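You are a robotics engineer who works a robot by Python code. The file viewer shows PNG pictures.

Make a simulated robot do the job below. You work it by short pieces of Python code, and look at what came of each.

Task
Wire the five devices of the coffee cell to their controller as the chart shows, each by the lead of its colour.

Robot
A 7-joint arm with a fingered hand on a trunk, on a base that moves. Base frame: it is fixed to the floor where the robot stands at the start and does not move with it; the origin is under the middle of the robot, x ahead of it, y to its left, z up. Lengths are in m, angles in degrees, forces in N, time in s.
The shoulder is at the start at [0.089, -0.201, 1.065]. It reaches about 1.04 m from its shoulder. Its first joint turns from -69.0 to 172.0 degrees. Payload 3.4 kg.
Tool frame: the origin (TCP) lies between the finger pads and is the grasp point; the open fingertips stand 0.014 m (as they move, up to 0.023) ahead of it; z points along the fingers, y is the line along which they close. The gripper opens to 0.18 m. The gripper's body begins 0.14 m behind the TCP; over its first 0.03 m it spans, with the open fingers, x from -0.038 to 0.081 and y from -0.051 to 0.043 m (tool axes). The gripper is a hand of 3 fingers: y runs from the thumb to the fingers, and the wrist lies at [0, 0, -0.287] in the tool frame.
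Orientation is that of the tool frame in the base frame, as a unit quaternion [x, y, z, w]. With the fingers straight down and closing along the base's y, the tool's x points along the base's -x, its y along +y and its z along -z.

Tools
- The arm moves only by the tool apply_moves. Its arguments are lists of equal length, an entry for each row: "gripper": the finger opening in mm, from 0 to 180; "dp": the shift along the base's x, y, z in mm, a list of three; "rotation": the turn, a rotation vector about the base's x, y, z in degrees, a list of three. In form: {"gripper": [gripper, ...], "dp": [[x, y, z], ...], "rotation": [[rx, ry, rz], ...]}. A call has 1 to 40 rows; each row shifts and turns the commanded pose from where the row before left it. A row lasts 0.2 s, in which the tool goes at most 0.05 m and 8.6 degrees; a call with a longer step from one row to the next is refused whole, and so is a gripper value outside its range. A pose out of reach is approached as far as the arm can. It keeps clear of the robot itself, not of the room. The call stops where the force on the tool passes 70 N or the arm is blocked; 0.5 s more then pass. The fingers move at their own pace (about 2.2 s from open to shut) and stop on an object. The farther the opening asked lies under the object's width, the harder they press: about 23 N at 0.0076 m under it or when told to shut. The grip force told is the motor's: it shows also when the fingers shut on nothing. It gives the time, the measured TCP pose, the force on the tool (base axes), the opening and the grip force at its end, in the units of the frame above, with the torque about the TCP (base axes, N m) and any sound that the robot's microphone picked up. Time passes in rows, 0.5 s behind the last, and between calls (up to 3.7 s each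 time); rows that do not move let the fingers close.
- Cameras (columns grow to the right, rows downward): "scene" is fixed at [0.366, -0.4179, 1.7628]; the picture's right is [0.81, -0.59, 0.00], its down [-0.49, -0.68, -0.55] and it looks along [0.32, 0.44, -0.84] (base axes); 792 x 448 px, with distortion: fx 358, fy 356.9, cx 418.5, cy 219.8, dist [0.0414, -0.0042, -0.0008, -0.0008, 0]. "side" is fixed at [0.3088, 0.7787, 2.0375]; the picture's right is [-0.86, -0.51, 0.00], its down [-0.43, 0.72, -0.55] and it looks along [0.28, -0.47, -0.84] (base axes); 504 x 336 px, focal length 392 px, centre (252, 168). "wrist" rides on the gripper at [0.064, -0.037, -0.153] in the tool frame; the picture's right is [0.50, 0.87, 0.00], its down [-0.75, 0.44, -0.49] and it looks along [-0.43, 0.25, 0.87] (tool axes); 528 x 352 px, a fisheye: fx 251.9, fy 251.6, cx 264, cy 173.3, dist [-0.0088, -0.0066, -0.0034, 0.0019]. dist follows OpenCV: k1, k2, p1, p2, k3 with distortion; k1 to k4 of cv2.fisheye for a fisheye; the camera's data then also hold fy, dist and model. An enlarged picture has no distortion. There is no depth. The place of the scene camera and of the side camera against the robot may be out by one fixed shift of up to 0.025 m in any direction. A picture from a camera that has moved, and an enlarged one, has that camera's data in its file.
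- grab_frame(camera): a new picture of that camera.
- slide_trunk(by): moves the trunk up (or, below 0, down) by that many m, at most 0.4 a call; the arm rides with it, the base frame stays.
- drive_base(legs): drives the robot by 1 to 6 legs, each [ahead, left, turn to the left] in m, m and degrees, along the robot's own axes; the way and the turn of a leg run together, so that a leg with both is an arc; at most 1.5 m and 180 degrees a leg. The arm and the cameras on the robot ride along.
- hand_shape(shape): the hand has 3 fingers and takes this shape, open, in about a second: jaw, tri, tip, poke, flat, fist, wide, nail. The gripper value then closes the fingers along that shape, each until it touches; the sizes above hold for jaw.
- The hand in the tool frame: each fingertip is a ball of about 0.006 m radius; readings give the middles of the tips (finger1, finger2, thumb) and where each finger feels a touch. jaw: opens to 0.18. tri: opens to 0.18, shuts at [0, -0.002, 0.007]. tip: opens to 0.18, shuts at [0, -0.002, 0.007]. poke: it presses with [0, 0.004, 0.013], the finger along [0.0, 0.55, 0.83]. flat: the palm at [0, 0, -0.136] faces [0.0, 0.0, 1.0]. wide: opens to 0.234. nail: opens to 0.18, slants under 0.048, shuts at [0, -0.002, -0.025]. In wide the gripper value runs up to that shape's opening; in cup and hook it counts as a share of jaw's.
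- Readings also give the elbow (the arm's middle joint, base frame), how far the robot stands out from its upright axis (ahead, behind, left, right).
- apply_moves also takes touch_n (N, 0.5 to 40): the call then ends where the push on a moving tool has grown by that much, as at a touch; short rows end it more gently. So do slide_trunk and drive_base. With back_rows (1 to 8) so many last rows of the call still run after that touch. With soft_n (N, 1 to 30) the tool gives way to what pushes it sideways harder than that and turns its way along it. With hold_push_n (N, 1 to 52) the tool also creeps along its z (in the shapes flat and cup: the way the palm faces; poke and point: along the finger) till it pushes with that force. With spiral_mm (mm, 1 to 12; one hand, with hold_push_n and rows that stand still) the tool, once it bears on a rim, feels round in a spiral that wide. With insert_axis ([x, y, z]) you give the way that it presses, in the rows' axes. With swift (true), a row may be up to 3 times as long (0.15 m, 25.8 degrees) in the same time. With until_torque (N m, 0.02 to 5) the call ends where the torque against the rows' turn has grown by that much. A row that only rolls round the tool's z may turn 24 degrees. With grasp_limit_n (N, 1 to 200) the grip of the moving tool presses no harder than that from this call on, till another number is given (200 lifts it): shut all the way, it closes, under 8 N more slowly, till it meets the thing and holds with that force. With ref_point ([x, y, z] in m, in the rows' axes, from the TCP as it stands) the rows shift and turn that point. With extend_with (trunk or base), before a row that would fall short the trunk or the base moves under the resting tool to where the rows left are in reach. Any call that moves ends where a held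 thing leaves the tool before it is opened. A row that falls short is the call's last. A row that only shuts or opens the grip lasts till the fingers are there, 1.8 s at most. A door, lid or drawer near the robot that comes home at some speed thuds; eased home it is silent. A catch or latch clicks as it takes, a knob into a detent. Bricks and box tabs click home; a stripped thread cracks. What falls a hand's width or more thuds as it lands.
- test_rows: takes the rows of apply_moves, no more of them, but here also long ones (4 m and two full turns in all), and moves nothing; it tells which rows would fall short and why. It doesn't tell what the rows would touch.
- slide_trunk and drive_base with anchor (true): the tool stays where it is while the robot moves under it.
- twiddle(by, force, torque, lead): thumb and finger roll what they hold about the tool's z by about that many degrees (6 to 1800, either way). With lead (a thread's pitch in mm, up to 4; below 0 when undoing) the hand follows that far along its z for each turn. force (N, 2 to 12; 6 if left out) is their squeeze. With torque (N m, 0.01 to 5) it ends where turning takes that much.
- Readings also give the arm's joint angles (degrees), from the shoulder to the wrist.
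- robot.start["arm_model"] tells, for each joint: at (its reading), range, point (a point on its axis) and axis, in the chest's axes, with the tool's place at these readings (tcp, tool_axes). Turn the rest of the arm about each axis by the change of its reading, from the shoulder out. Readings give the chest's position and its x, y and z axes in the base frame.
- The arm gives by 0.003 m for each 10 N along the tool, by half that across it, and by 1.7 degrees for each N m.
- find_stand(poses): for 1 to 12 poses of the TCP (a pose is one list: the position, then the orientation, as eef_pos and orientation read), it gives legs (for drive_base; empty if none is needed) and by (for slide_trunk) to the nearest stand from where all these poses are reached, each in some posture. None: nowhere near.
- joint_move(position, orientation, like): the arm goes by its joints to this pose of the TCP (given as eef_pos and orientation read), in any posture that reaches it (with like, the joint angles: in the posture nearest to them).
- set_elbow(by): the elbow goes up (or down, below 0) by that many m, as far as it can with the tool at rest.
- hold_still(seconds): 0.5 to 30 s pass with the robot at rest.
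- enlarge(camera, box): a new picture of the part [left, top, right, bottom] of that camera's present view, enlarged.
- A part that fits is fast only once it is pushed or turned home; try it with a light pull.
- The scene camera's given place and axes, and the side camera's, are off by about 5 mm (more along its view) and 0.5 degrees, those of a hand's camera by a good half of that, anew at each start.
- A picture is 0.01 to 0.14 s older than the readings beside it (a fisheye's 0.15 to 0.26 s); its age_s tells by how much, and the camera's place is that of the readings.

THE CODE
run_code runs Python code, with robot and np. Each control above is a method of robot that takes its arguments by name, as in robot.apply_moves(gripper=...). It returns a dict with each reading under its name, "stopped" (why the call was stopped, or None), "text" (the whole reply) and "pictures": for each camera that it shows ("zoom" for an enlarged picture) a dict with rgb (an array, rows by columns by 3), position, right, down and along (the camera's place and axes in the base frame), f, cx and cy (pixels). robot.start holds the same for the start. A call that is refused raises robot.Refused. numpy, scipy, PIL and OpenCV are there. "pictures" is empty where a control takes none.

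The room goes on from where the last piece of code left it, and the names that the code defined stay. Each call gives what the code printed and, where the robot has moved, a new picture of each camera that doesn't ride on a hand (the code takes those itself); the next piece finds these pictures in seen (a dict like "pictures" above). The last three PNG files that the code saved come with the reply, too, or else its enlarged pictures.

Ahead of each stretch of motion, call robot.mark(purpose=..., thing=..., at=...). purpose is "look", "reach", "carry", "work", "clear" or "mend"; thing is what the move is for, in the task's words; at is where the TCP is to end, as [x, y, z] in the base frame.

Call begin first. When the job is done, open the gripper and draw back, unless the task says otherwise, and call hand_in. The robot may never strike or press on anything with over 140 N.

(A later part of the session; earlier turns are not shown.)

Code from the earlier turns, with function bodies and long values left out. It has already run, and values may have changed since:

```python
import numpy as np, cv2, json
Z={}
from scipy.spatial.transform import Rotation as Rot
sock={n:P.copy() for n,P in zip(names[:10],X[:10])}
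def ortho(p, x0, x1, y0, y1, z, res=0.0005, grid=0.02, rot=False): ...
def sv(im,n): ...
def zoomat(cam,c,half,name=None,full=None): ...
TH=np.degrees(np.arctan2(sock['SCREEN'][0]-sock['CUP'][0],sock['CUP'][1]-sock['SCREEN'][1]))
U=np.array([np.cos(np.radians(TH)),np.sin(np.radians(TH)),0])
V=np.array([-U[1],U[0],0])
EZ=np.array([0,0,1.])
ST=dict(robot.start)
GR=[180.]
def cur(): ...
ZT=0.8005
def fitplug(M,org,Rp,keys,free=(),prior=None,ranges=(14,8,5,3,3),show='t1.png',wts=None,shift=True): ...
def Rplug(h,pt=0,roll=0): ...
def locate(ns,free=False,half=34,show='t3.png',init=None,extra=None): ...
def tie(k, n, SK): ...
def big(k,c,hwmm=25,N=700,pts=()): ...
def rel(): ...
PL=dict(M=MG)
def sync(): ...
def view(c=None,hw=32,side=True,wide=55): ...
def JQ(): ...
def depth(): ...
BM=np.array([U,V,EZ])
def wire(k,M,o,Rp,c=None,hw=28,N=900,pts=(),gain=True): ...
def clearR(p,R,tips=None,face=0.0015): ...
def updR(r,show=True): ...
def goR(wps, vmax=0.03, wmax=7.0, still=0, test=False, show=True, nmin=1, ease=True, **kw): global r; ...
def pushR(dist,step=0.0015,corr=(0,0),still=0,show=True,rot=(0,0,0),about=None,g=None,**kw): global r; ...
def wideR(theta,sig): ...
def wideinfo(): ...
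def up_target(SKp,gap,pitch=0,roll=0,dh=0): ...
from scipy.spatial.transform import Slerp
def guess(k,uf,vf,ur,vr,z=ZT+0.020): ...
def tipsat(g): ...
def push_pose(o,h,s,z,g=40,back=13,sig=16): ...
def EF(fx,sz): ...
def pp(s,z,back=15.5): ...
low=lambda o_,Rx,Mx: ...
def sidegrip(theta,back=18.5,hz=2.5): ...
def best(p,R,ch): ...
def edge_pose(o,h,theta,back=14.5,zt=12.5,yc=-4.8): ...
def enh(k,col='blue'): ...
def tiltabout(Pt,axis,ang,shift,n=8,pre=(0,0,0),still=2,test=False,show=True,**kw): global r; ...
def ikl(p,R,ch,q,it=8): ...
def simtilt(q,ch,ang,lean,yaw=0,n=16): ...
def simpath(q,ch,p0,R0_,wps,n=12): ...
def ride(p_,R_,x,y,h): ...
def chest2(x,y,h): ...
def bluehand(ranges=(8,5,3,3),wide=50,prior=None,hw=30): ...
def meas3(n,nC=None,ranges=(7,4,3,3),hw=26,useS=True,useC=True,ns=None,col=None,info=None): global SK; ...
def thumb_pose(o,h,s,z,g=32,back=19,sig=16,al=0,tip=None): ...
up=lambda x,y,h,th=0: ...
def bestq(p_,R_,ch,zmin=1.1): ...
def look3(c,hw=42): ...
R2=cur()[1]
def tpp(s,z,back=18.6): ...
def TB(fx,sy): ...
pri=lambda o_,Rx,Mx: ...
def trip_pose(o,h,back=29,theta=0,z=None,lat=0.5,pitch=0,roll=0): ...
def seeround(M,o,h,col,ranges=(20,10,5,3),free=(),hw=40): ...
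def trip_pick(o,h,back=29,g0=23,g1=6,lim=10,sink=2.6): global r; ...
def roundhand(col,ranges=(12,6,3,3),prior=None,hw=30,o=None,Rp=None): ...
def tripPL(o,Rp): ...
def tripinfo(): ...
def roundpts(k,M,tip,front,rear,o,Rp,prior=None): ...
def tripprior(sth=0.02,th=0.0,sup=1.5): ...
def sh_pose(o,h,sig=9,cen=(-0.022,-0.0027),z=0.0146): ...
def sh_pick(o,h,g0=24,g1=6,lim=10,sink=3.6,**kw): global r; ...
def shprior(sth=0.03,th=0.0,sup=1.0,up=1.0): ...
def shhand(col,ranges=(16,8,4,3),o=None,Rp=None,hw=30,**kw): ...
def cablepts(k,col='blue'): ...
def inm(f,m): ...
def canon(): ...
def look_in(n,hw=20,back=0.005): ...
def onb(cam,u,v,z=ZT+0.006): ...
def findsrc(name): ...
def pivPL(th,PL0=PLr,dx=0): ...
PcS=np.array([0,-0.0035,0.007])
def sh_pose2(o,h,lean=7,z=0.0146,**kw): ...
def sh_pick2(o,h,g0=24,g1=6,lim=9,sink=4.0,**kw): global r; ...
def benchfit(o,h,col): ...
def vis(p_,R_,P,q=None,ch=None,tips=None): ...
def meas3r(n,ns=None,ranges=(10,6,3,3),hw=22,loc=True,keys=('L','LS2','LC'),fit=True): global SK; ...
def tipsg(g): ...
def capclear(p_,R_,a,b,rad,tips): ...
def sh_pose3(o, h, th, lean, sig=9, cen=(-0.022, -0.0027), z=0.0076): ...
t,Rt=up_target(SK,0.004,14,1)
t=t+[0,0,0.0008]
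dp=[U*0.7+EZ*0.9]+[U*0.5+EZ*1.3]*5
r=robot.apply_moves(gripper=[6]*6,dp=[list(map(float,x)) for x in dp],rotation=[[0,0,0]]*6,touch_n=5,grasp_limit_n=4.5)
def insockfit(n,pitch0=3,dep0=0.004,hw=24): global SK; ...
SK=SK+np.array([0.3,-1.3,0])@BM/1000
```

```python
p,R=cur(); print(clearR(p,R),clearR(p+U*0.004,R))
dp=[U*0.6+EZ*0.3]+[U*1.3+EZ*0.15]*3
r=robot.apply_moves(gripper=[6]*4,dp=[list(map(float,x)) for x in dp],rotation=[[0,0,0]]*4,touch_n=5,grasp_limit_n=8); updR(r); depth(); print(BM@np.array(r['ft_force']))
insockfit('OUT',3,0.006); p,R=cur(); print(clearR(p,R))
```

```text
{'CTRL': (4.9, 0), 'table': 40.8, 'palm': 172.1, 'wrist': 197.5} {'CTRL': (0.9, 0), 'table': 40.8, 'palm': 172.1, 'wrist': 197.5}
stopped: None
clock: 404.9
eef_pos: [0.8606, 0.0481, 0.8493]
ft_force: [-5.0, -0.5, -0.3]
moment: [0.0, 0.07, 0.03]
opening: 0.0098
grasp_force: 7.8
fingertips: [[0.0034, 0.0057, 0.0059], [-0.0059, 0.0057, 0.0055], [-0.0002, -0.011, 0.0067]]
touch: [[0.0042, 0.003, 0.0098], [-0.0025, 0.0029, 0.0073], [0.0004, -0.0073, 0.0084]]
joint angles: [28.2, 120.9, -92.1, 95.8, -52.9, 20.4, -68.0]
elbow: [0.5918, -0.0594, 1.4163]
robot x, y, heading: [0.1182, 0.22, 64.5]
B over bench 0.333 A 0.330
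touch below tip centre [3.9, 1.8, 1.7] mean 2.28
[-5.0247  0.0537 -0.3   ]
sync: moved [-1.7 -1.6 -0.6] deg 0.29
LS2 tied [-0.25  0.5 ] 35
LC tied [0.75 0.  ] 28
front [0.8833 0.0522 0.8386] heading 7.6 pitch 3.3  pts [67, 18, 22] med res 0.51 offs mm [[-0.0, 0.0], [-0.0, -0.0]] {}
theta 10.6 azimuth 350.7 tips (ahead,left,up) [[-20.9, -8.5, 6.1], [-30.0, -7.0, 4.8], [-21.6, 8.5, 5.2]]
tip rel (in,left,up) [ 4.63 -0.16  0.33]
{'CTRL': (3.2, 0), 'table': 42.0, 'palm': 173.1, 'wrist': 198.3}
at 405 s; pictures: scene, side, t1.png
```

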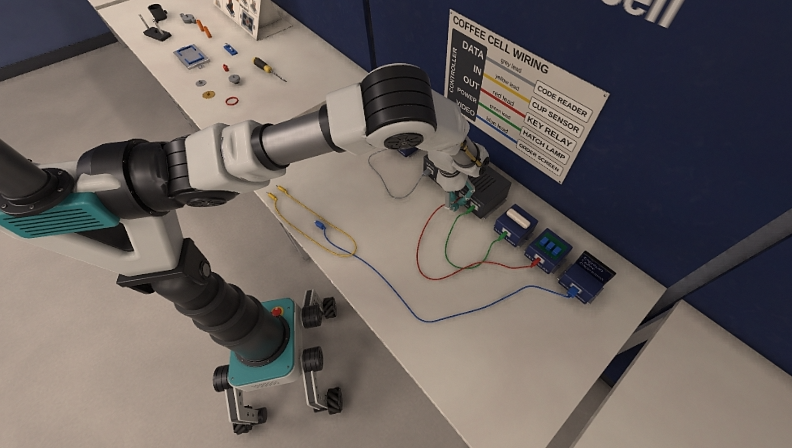

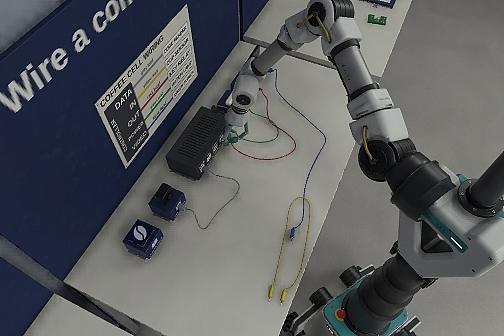

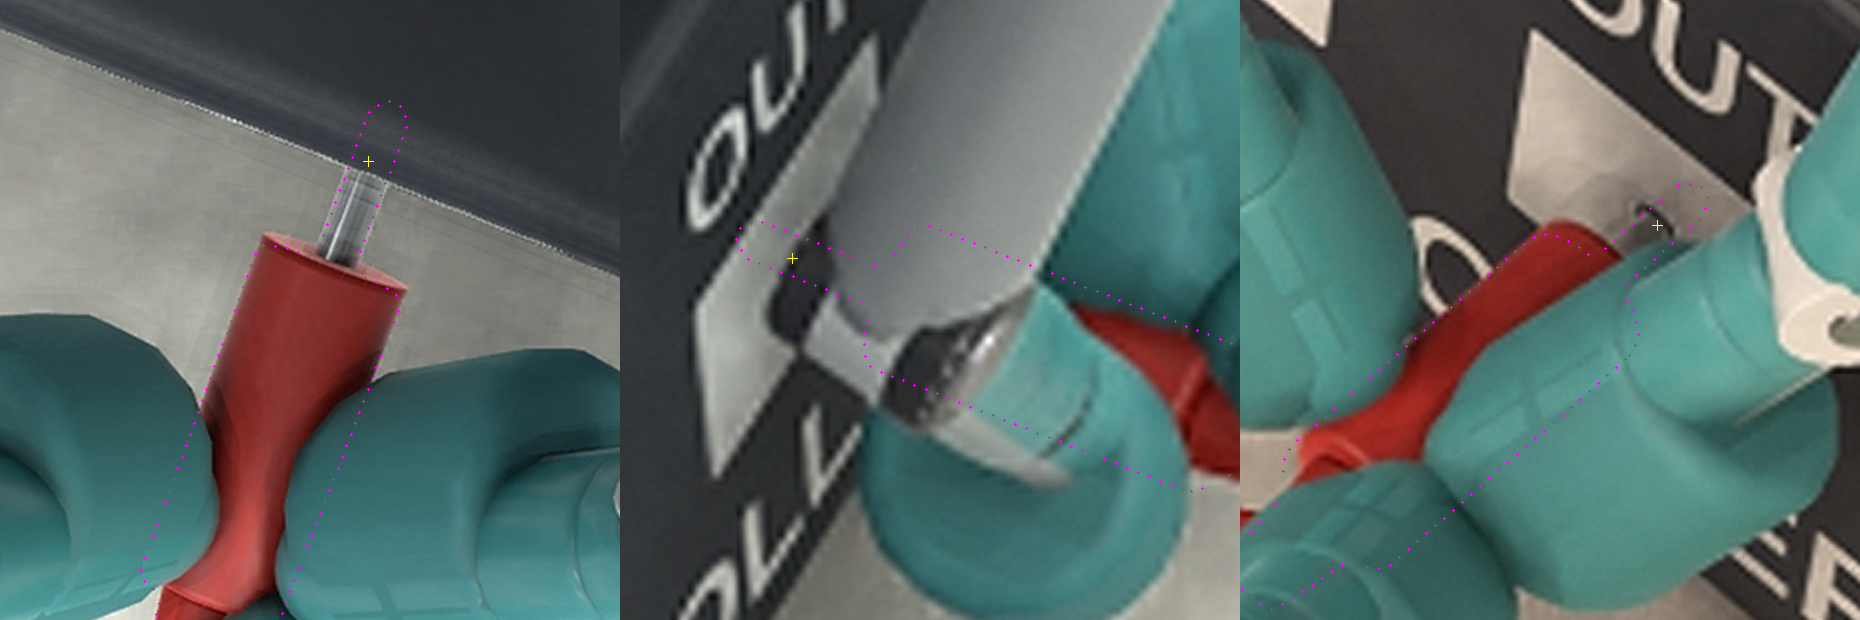

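```python
def rowsP(Pt,steps,g,**kw):
    # steps: (in,left,up mm, nose-up deg) for a tool point Pt
    global r
    p,R=cur(); dp=[]; ro=[]
    for a,b,c_,th in steps:
        w=Rot.from_rotvec(-V*np.radians(th)); R1=w*R; dp.append((np.array([a,b,c_])@BM+(R.apply(Pt)-R1.apply(Pt))*1000).tolist()); ro.append(w.as_rotvec(degrees=True).tolist()); R=R1
    r=robot.apply_moves(gripper=[float(x) for x in g],dp=dp,rotation=ro,**kw); GR[0]=g[-1]; updR(r); depth(); print('F',(BM@np.array(r.get('mean force',r['ft_force']))).round(1))
rowsP(PcS,[(-1.8,0,0,0),(-1.8,0,0,1.5),(-0.6,0,0,3),(0,0,-0.7,3.5),(0,0,-1.3,3),(0,0,0,0)],[6,8,13,17,19,19],grasp_limit_n=1.5)
insockfit('OUT',5,0.006); p,R=cur(); print(clearR(p,R))
```

```text
stopped: None
clock: 406.6
eef_pos: [0.8581, 0.0473, 0.8459]
ft_force: [0.4, 1.0, -0.1]
moment: [0.0, 0.01, -0.02]
opening: 0.0182
grasp_force: 0.0
fingertips: [[0.0121, 0.0084, 0.0079], [-0.0132, 0.0076, 0.0064], [0.0001, -0.0155, 0.0067]]
joint angles: [12.7, 122.8, -90.3, 104.2, -57.5, -4.3, -58.0]
elbow: [0.6037, -0.0188, 1.4449]
robot x, y, heading: [0.1183, 0.22, 64.5]
B over bench 0.321 A 0.310
no touch
F [ 0.5  0.9 -0.1]
sync: moved [-1.7 -0.2  1.1] deg 0.07
LS2 tied [-0.25  0.5 ] 45
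LC tied [0.75 0.  ] 27
front [0.885  0.0535 0.8383] heading 6.4 pitch 4.0  pts [132, 50, 69] med res 0.66 offs mm [[0.0, -0.0], [0.0, 0.0]] {}
theta 21.1 azimuth 352.1 tips (ahead,left,up) [[-15.5, -13.0, 7.2], [-39.3, -8.7, -0.4], [-23.9, 12.4, 5.3]]
tip rel (in,left,up) [6.41 0.57 0.22]
{'CTRL': (6.5, 0), 'table': 33.4, 'palm': 153.9, 'wrist': 183.4}
at 407 s; pictures: scene, side, t1.png
```

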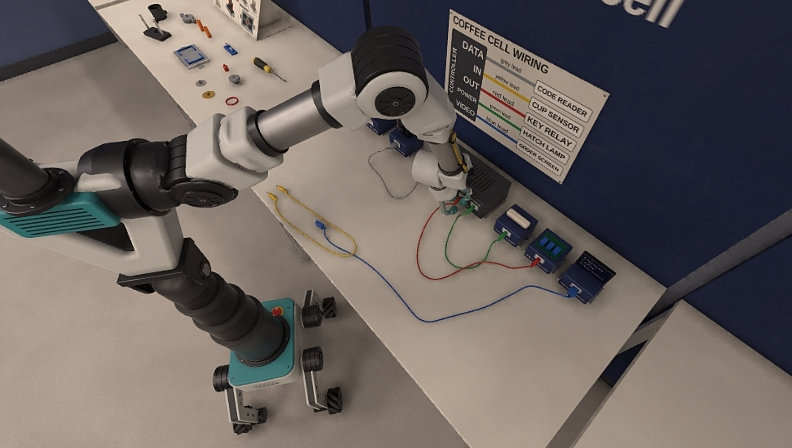

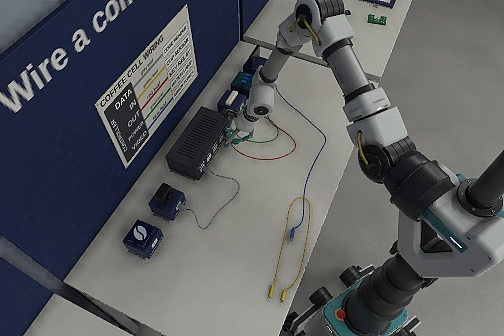

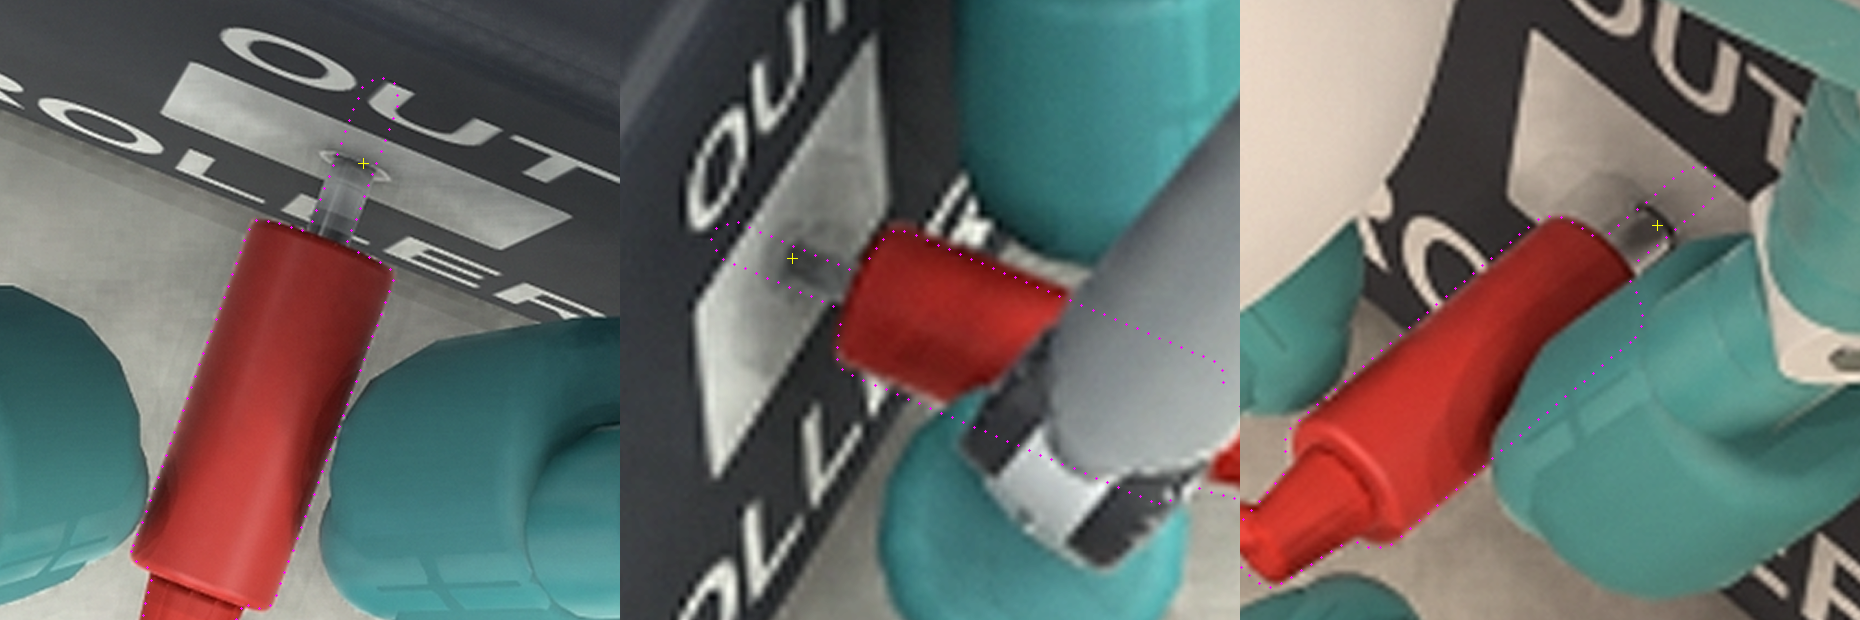

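```python
rowsP(PcS,[(0,0,-1.8,0),(0.3,0,-1.2,0),(0.3,0,0,0),(0,0,0,0),(0,0,0,0)],[19,15,10,6,6],grasp_limit_n=9)
SK,RK=locate(['OUT','VIDEO'],show=None,init=SK-sock['OUT']); insockfit('OUT',4,0.0064); p,R=cur(); print(clearR(p,R),clearR(p+U*0.007,R))
```

```text
stopped: None
clock: 408.0
eef_pos: [0.8572, 0.0471, 0.8443]
ft_force: [-0.8, 0.0, 0.5]
mean force: [-0.54, 0.88, 1.03]
moment: [0.03, 0.0, 0.01]
opening: 0.0139
grasp_force: 8.5
fingertips: [[0.0061, 0.0057, 0.0055], [-0.0053, 0.0065, 0.0049], [0.0002, -0.0118, 0.0069]]
touch: [[0.0042, 0.0027, 0.007], [-0.004, 0.0015, 0.004], [-0.0001, -0.0095, 0.0078]]
joint angles: [12.5, 122.3, -90.3, 103.8, -57.4, -4.6, -58.0]
elbow: [0.6034, -0.0175, 1.4427]
robot x, y, heading: [0.1182, 0.22, 64.5]
B over bench 0.318 A 0.307
touch below tip centre [1.5, -0.9, 0.9] mean 0.6
F [-0.4  0.9  1. ]
locate OUT shift (in,left,up) mm [ 2.09 -0.52 -1.58] turn deg [-0.07  0.1   0.27] size 30.12 21.9 med res 0.15 [54, 56]
sync: moved [ 0.3 -0.3 -1.2] deg 0.31
LS2 tied [-0.25  0.5 ] 45
LC tied [1.   0.25] 25
front [0.8854 0.0529 0.8383] heading 6.4 pitch 3.5  pts [75, 41, 39] med res 0.45 offs mm [[-0.0, 0.0], [0.0, -0.0]] {}
theta 21.8 azimuth 352.3 tips (ahead,left,up) [[-21.1, -9.3, 3.4], [-32.0, -8.5, -0.3], [-23.9, 8.9, 0.8]]
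tip rel (in,left,up) [ 6.45 -0.02  0.26]
{'CTRL': (9.5, 0), 'table': 33.5, 'palm': 149.9, 'wrist': 179.4} {'CTRL': (2.5, 0), 'table': 33.5, 'palm': 149.9, 'wrist': 179.4}
at 408 s; pictures: scene, side, t1.png
```

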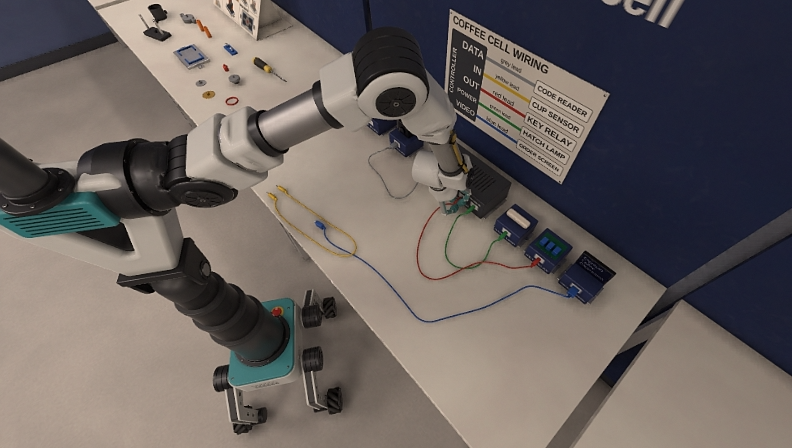

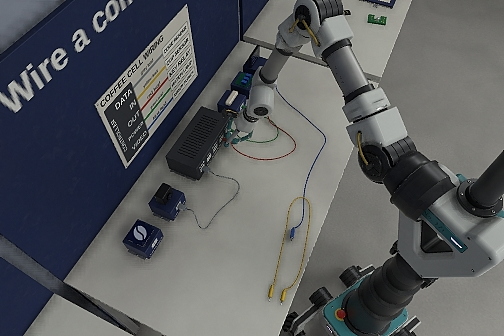

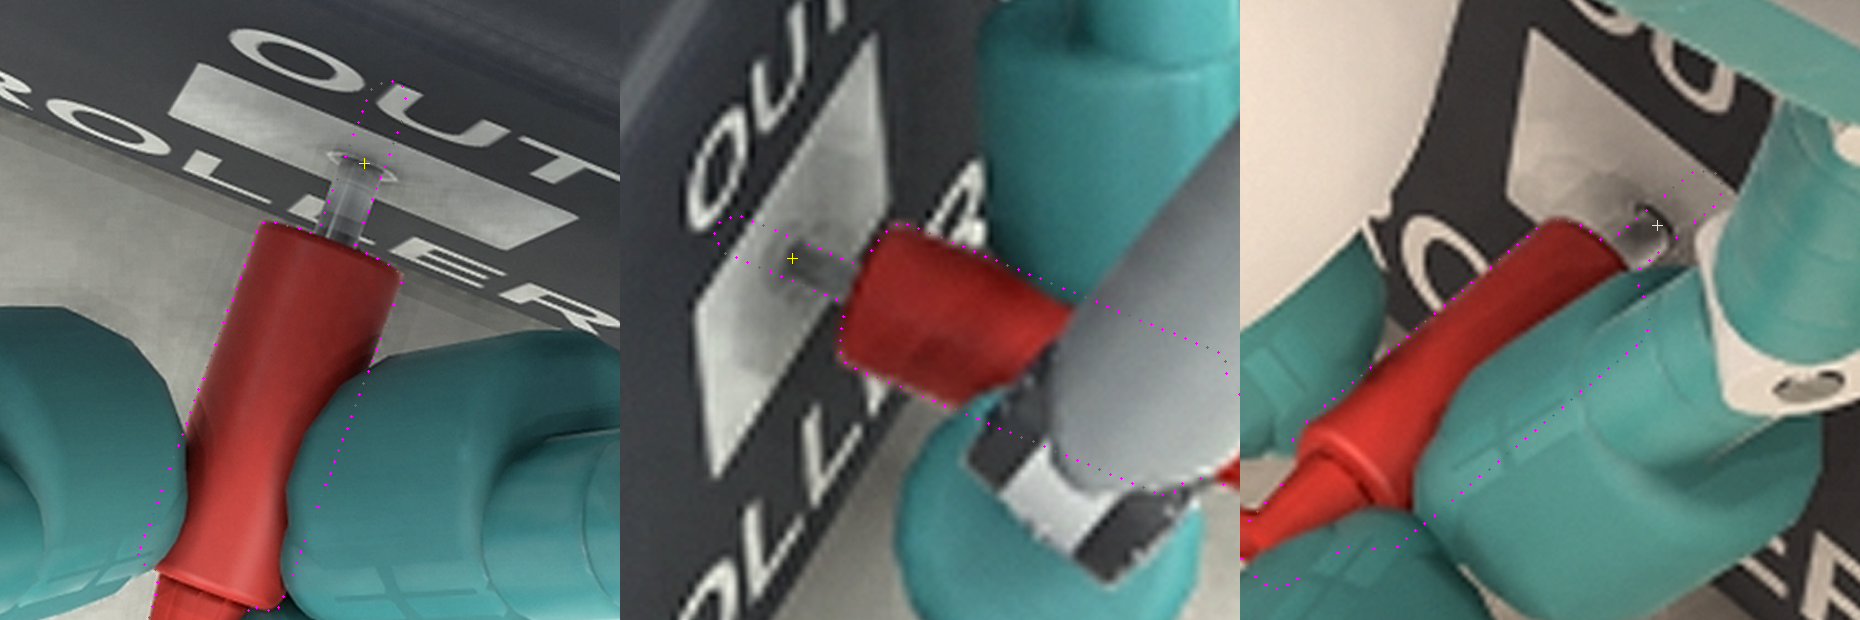

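```python
rowsP(PcS,[(0.7,0,0.4,0),(1.2,0,0.5,0.5),(1.4,0,0.4,0.5)]+[(1.4,0,0.15,0)]*8,[6]*11,grasp_limit_n=17,touch_n=13)
view(hw=30)
```

```text
stopped: stopped in row 11: the force on the tool changed by as much as was asked; the commanded pose now lies on the row's line, as far along as the tool got
clock: 410.8
eef_pos: [0.8615, 0.0482, 0.8447]
ft_force: [-4.9, 0.6, 2.2]
moment: [0.02, 0.01, 0.08]
opening: 0.014
grasp_force: 17.2
fingertips: [[0.0029, 0.0057, 0.0051], [-0.0053, 0.0065, 0.0049], [-0.0005, -0.0124, 0.0053]]
touch: [[0.0021, 0.0045, 0.0055], [-0.0031, 0.003, 0.0052], [-0.0007, -0.0092, 0.0062]]
joint angles: [12.4, 122.0, -89.9, 103.1, -57.7, -4.2, -58.1]
elbow: [0.6089, -0.0207, 1.439]
robot x, y, heading: [0.1185, 0.22, 64.5]
B over bench 0.318 A 0.307
touch below tip centre [0.4, 0.3, 0.9] mean 0.62
F [-4.8  1.1  2.2]
at 411 s; pictures: scene, side, t1.png
```

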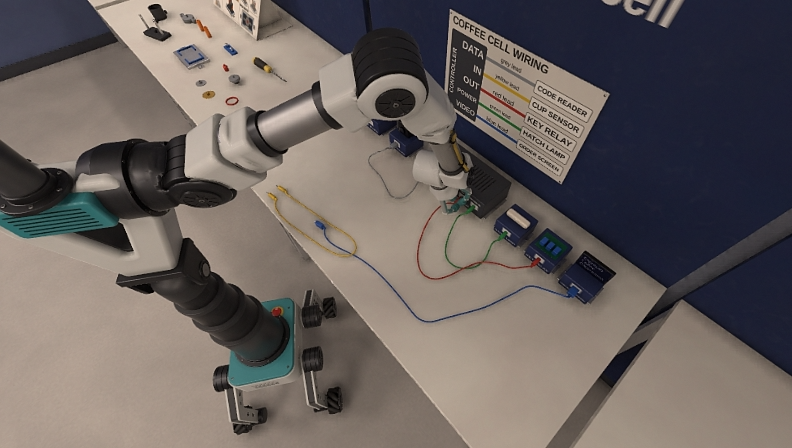

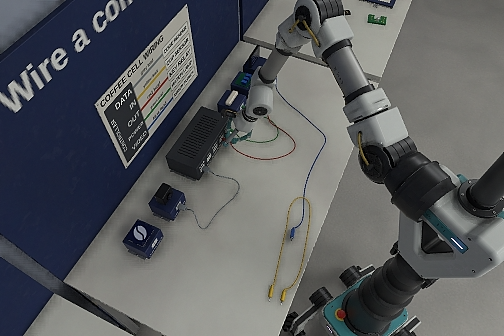

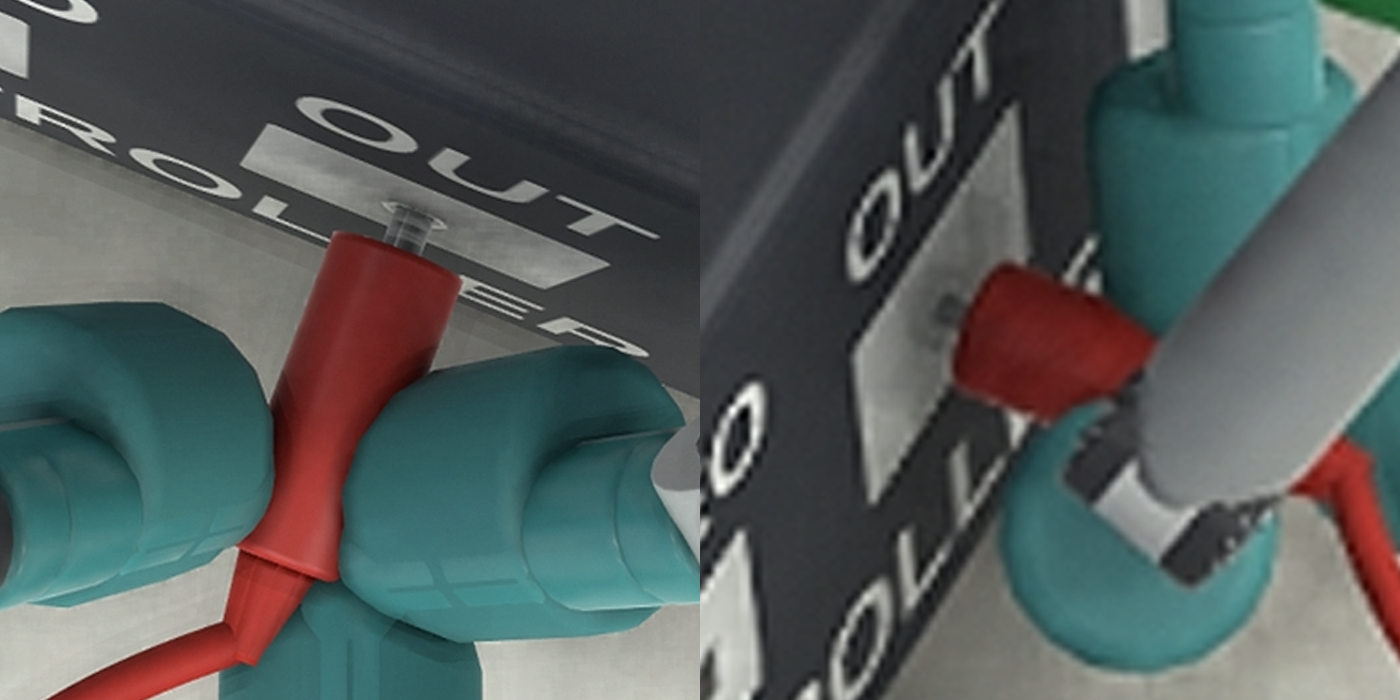

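```python
sync(); SK,RK=locate(['OUT','VIDEO'],show=None,init=SK-sock['OUT']); insockfit('OUT',2,0.0096); p,R=cur(); print(clearR(p,R),clearR(p+U*0.0037,R)); print(BM@np.array(ST['moment']))
```

```text
sync: moved [ 0.8 -1.7 -0.7] deg 0.15
locate OUT shift (in,left,up) mm [ 2.94 -1.76 -0.95] turn deg [-0.13  0.11 -0.  ] size 30.1 21.9 med res 0.11 [55, 56]
sync: moved [0. 0. 0.] deg 0.00
LS2 tied [-0.25  0.25] 40
LC tied [1. 0.] 25
front [0.8893 0.0522 0.839 ] heading 5.9 pitch 2.5  pts [69, 39, 32] med res 0.33 offs mm [[0.0, -0.0], [0.0, 0.0]] {}
theta 23.0 azimuth 353.1 tips (ahead,left,up) [[-23.2, -8.8, 2.5], [-30.8, -8.6, -0.5], [-24.2, 9.6, 1.8]]
tip rel (in,left,up) [9.37 0.01 0.08]
{'CTRL': (6.6, 0), 'table': 34.4, 'palm': 150.7, 'wrist': 180.0} {'CTRL': (2.9, 0), 'table': 34.4, 'palm': 150.7, 'wrist': 180.0}
[0.021  0.0077 0.08  ]
at 411 s; pictures: t1.png
```

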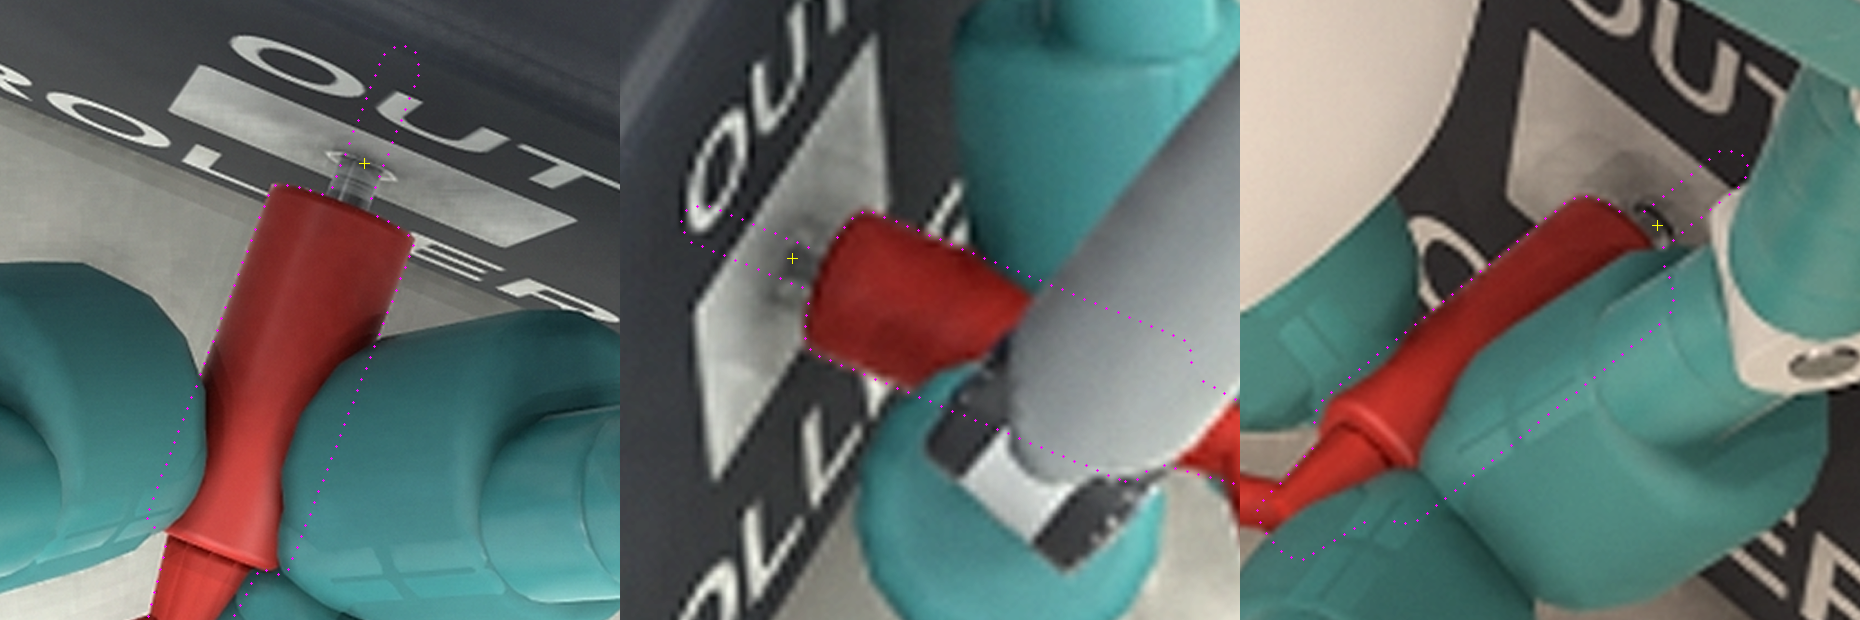

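```python
rowsP(PcS,[(0,0.5,1.2,0),(0.6,0.3,0.9,0)]+[(1.3,0,0.05,0)]*7,[6]*9,touch_n=11)
view(hw=30)
```

```text
stopped: None
clock: 412.9
eef_pos: [0.8663, 0.0475, 0.8467]
ft_force: [-10.6, -0.1, 0.6]
moment: [0.02, 0.02, 0.07]
opening: 0.014
grasp_force: 16.9
fingertips: [[0.003, 0.0054, 0.0047], [-0.0053, 0.0065, 0.0049], [-0.0005, -0.0124, 0.0053]]
touch: [[0.0003, 0.0044, 0.0063], [-0.0042, 0.0046, 0.0048], [0.0, -0.0078, 0.0074]]
joint angles: [12.8, 121.8, -89.6, 102.3, -57.6, -3.2, -57.9]
elbow: [0.6099, -0.0219, 1.4379]
robot x, y, heading: [0.1183, 0.22, 64.5]
heard: snap
B over bench 0.319 A 0.308
touch below tip centre [1.6, -0.1, 2.1] mean 1.42
F [-10.5   1.1   0.6]
at 413 s; pictures: scene, side, t1.png
```

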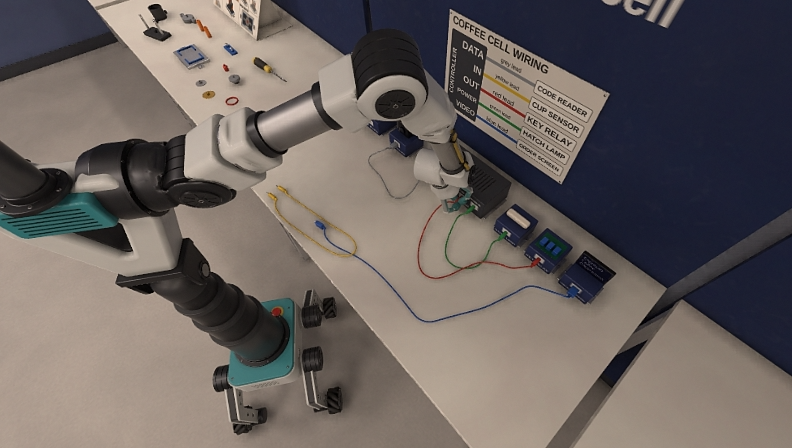

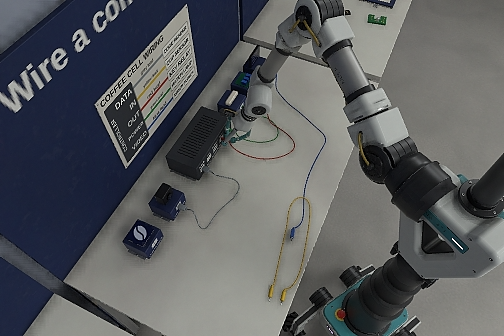

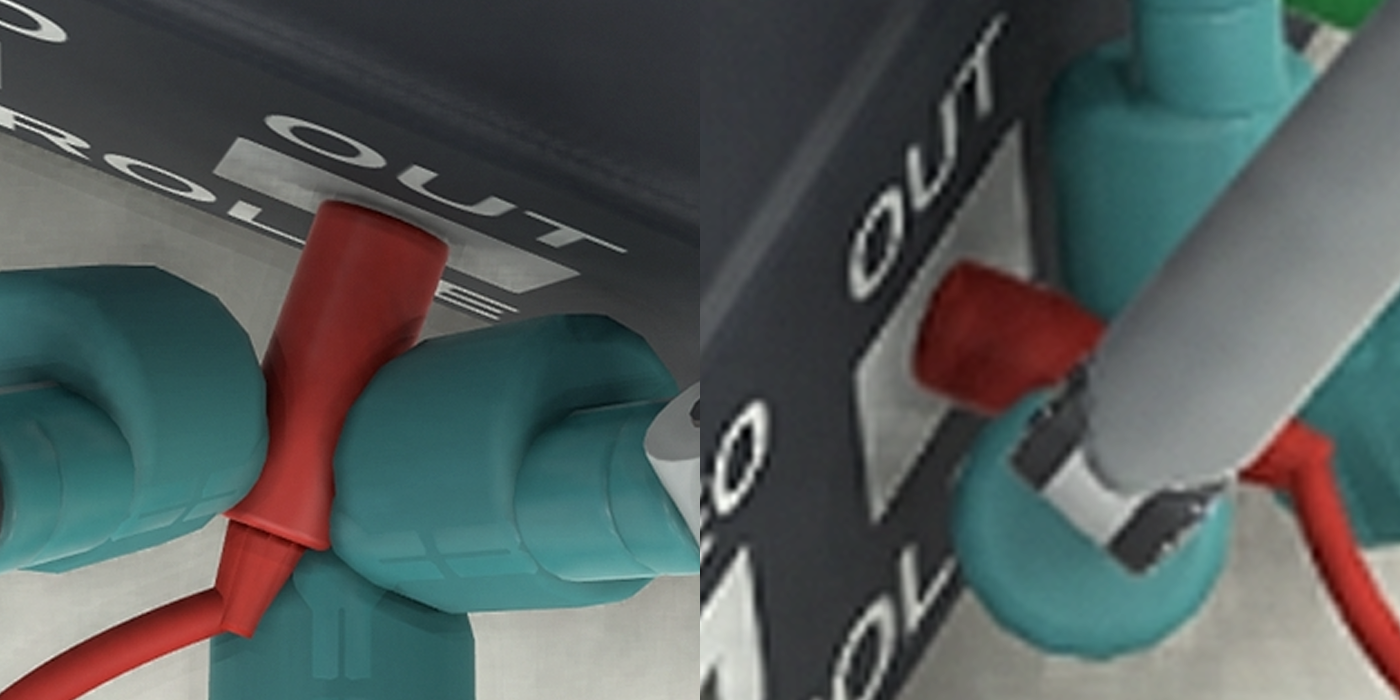

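```python
pushR(-0.0098,step=0.0025,still=2); view(hw=30)
```

```text
stopped: None
clock: 414.3
eef_pos: [0.865, 0.0486, 0.8473]
ft_force: [2.5, 0.8, -2.0]
mean force: [1.28, 1.75, -2.4]
moment: [-0.02, 0.03, 0.01]
opening: 0.0137
grasp_force: 17.1
fingertips: [[0.0035, 0.0065, 0.0051], [-0.0052, 0.0056, 0.0054], [-0.0005, -0.0124, 0.0053]]
touch: [[0.0026, 0.0038, 0.0068], [-0.0031, 0.0027, 0.0049], [-0.0003, -0.0082, 0.0073]]
joint angles: [10.4, 122.6, -89.0, 103.8, -56.9, -5.7, -57.6]
elbow: [0.6112, -0.0112, 1.4463]
robot x, y, heading: [0.1183, 0.22, 64.5]
B over bench 0.320 A 0.309
F(in,left,up) [ 1.5  1.6 -2.4] M [-0.02  0.03  0.01]
at 414 s; pictures: scene, side, t1.png
```

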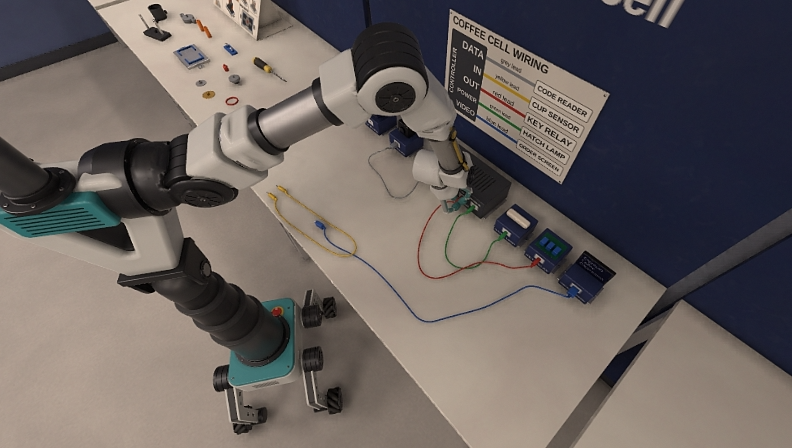

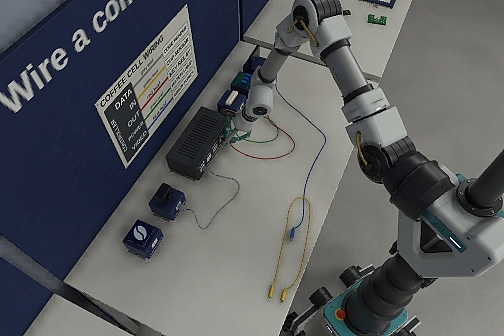

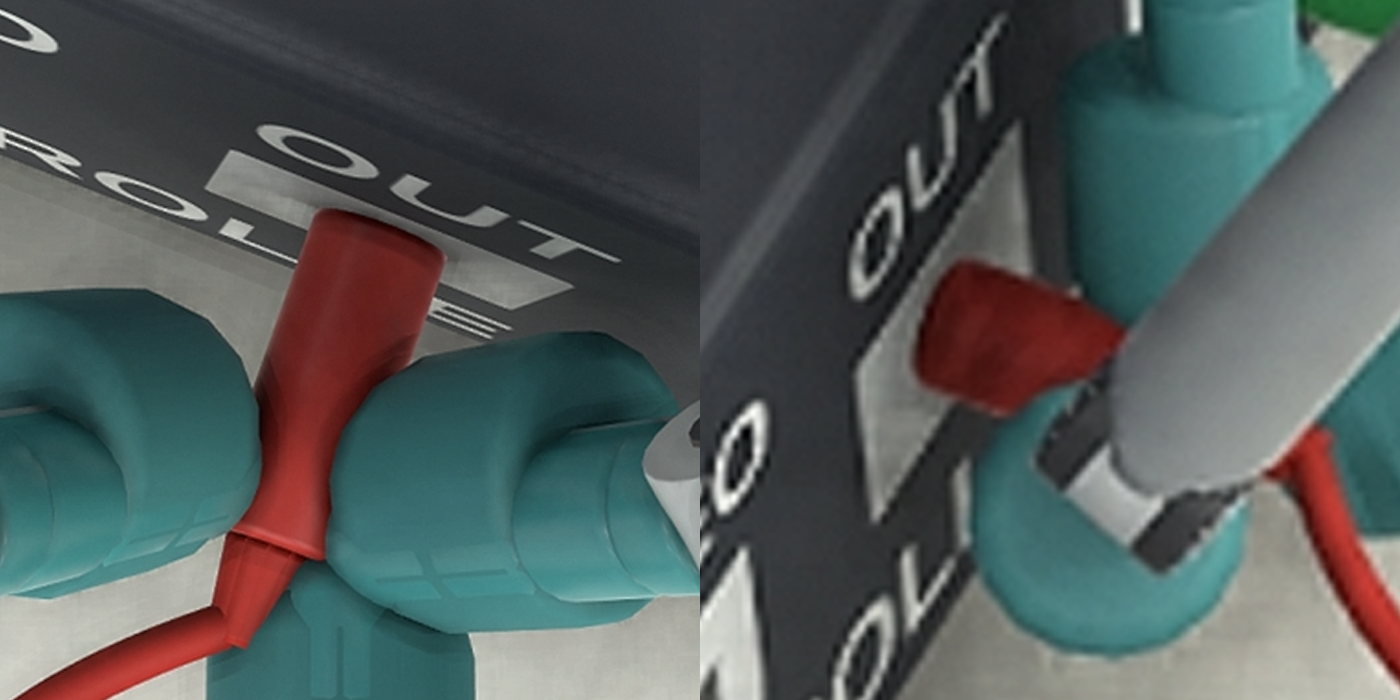

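```python
pushR(-0.002,step=0.002,corr=(0.4,-0.7),still=2)
c=np.array([0.425,0.45,ZT+0.006]); Z['A1']=zoomat('scene',c,22); Z['A2']=zoomat('side',c,24)
sv(np.hstack([wire(k,None,c,R2,c=c,hw=65,N=850) for k in ('A1','A2')]),'t1.png')
w=robot.grab_frame(camera='side')['pictures']['side']; sv(ortho(w,0.30,1.0,-0.25,0.65,ZT+0.004,res=0.0007,grid=0.05),'t2.png')
```

```text
stopped: None
clock: 414.9
eef_pos: [0.8646, 0.0487, 0.8472]
ft_force: [4.1, 0.4, -1.1]
mean force: [4.12, 0.65, -0.95]
moment: [-0.01, -0.06, 0.0]
opening: 0.0136
grasp_force: 17.0
fingertips: [[0.0035, 0.0065, 0.0051], [-0.0035, 0.0062, 0.0044], [-0.0005, -0.0124, 0.0053]]
touch: [[0.0021, 0.004, 0.0066], -, [0.0003, -0.0096, 0.0069]]
joint angles: [9.5, 122.7, -88.7, 104.2, -56.5, -6.4, -57.5]
elbow: [0.6083, -0.0065, 1.4449]
robot x, y, heading: [0.1183, 0.22, 64.5]
B over bench 0.320 A 0.309
F(in,left,up) [ 4.2  0.2 -1. ] M [-0.02 -0.06  0.  ]
at 415 s; pictures: scene, side, t1.png, t2.png
```

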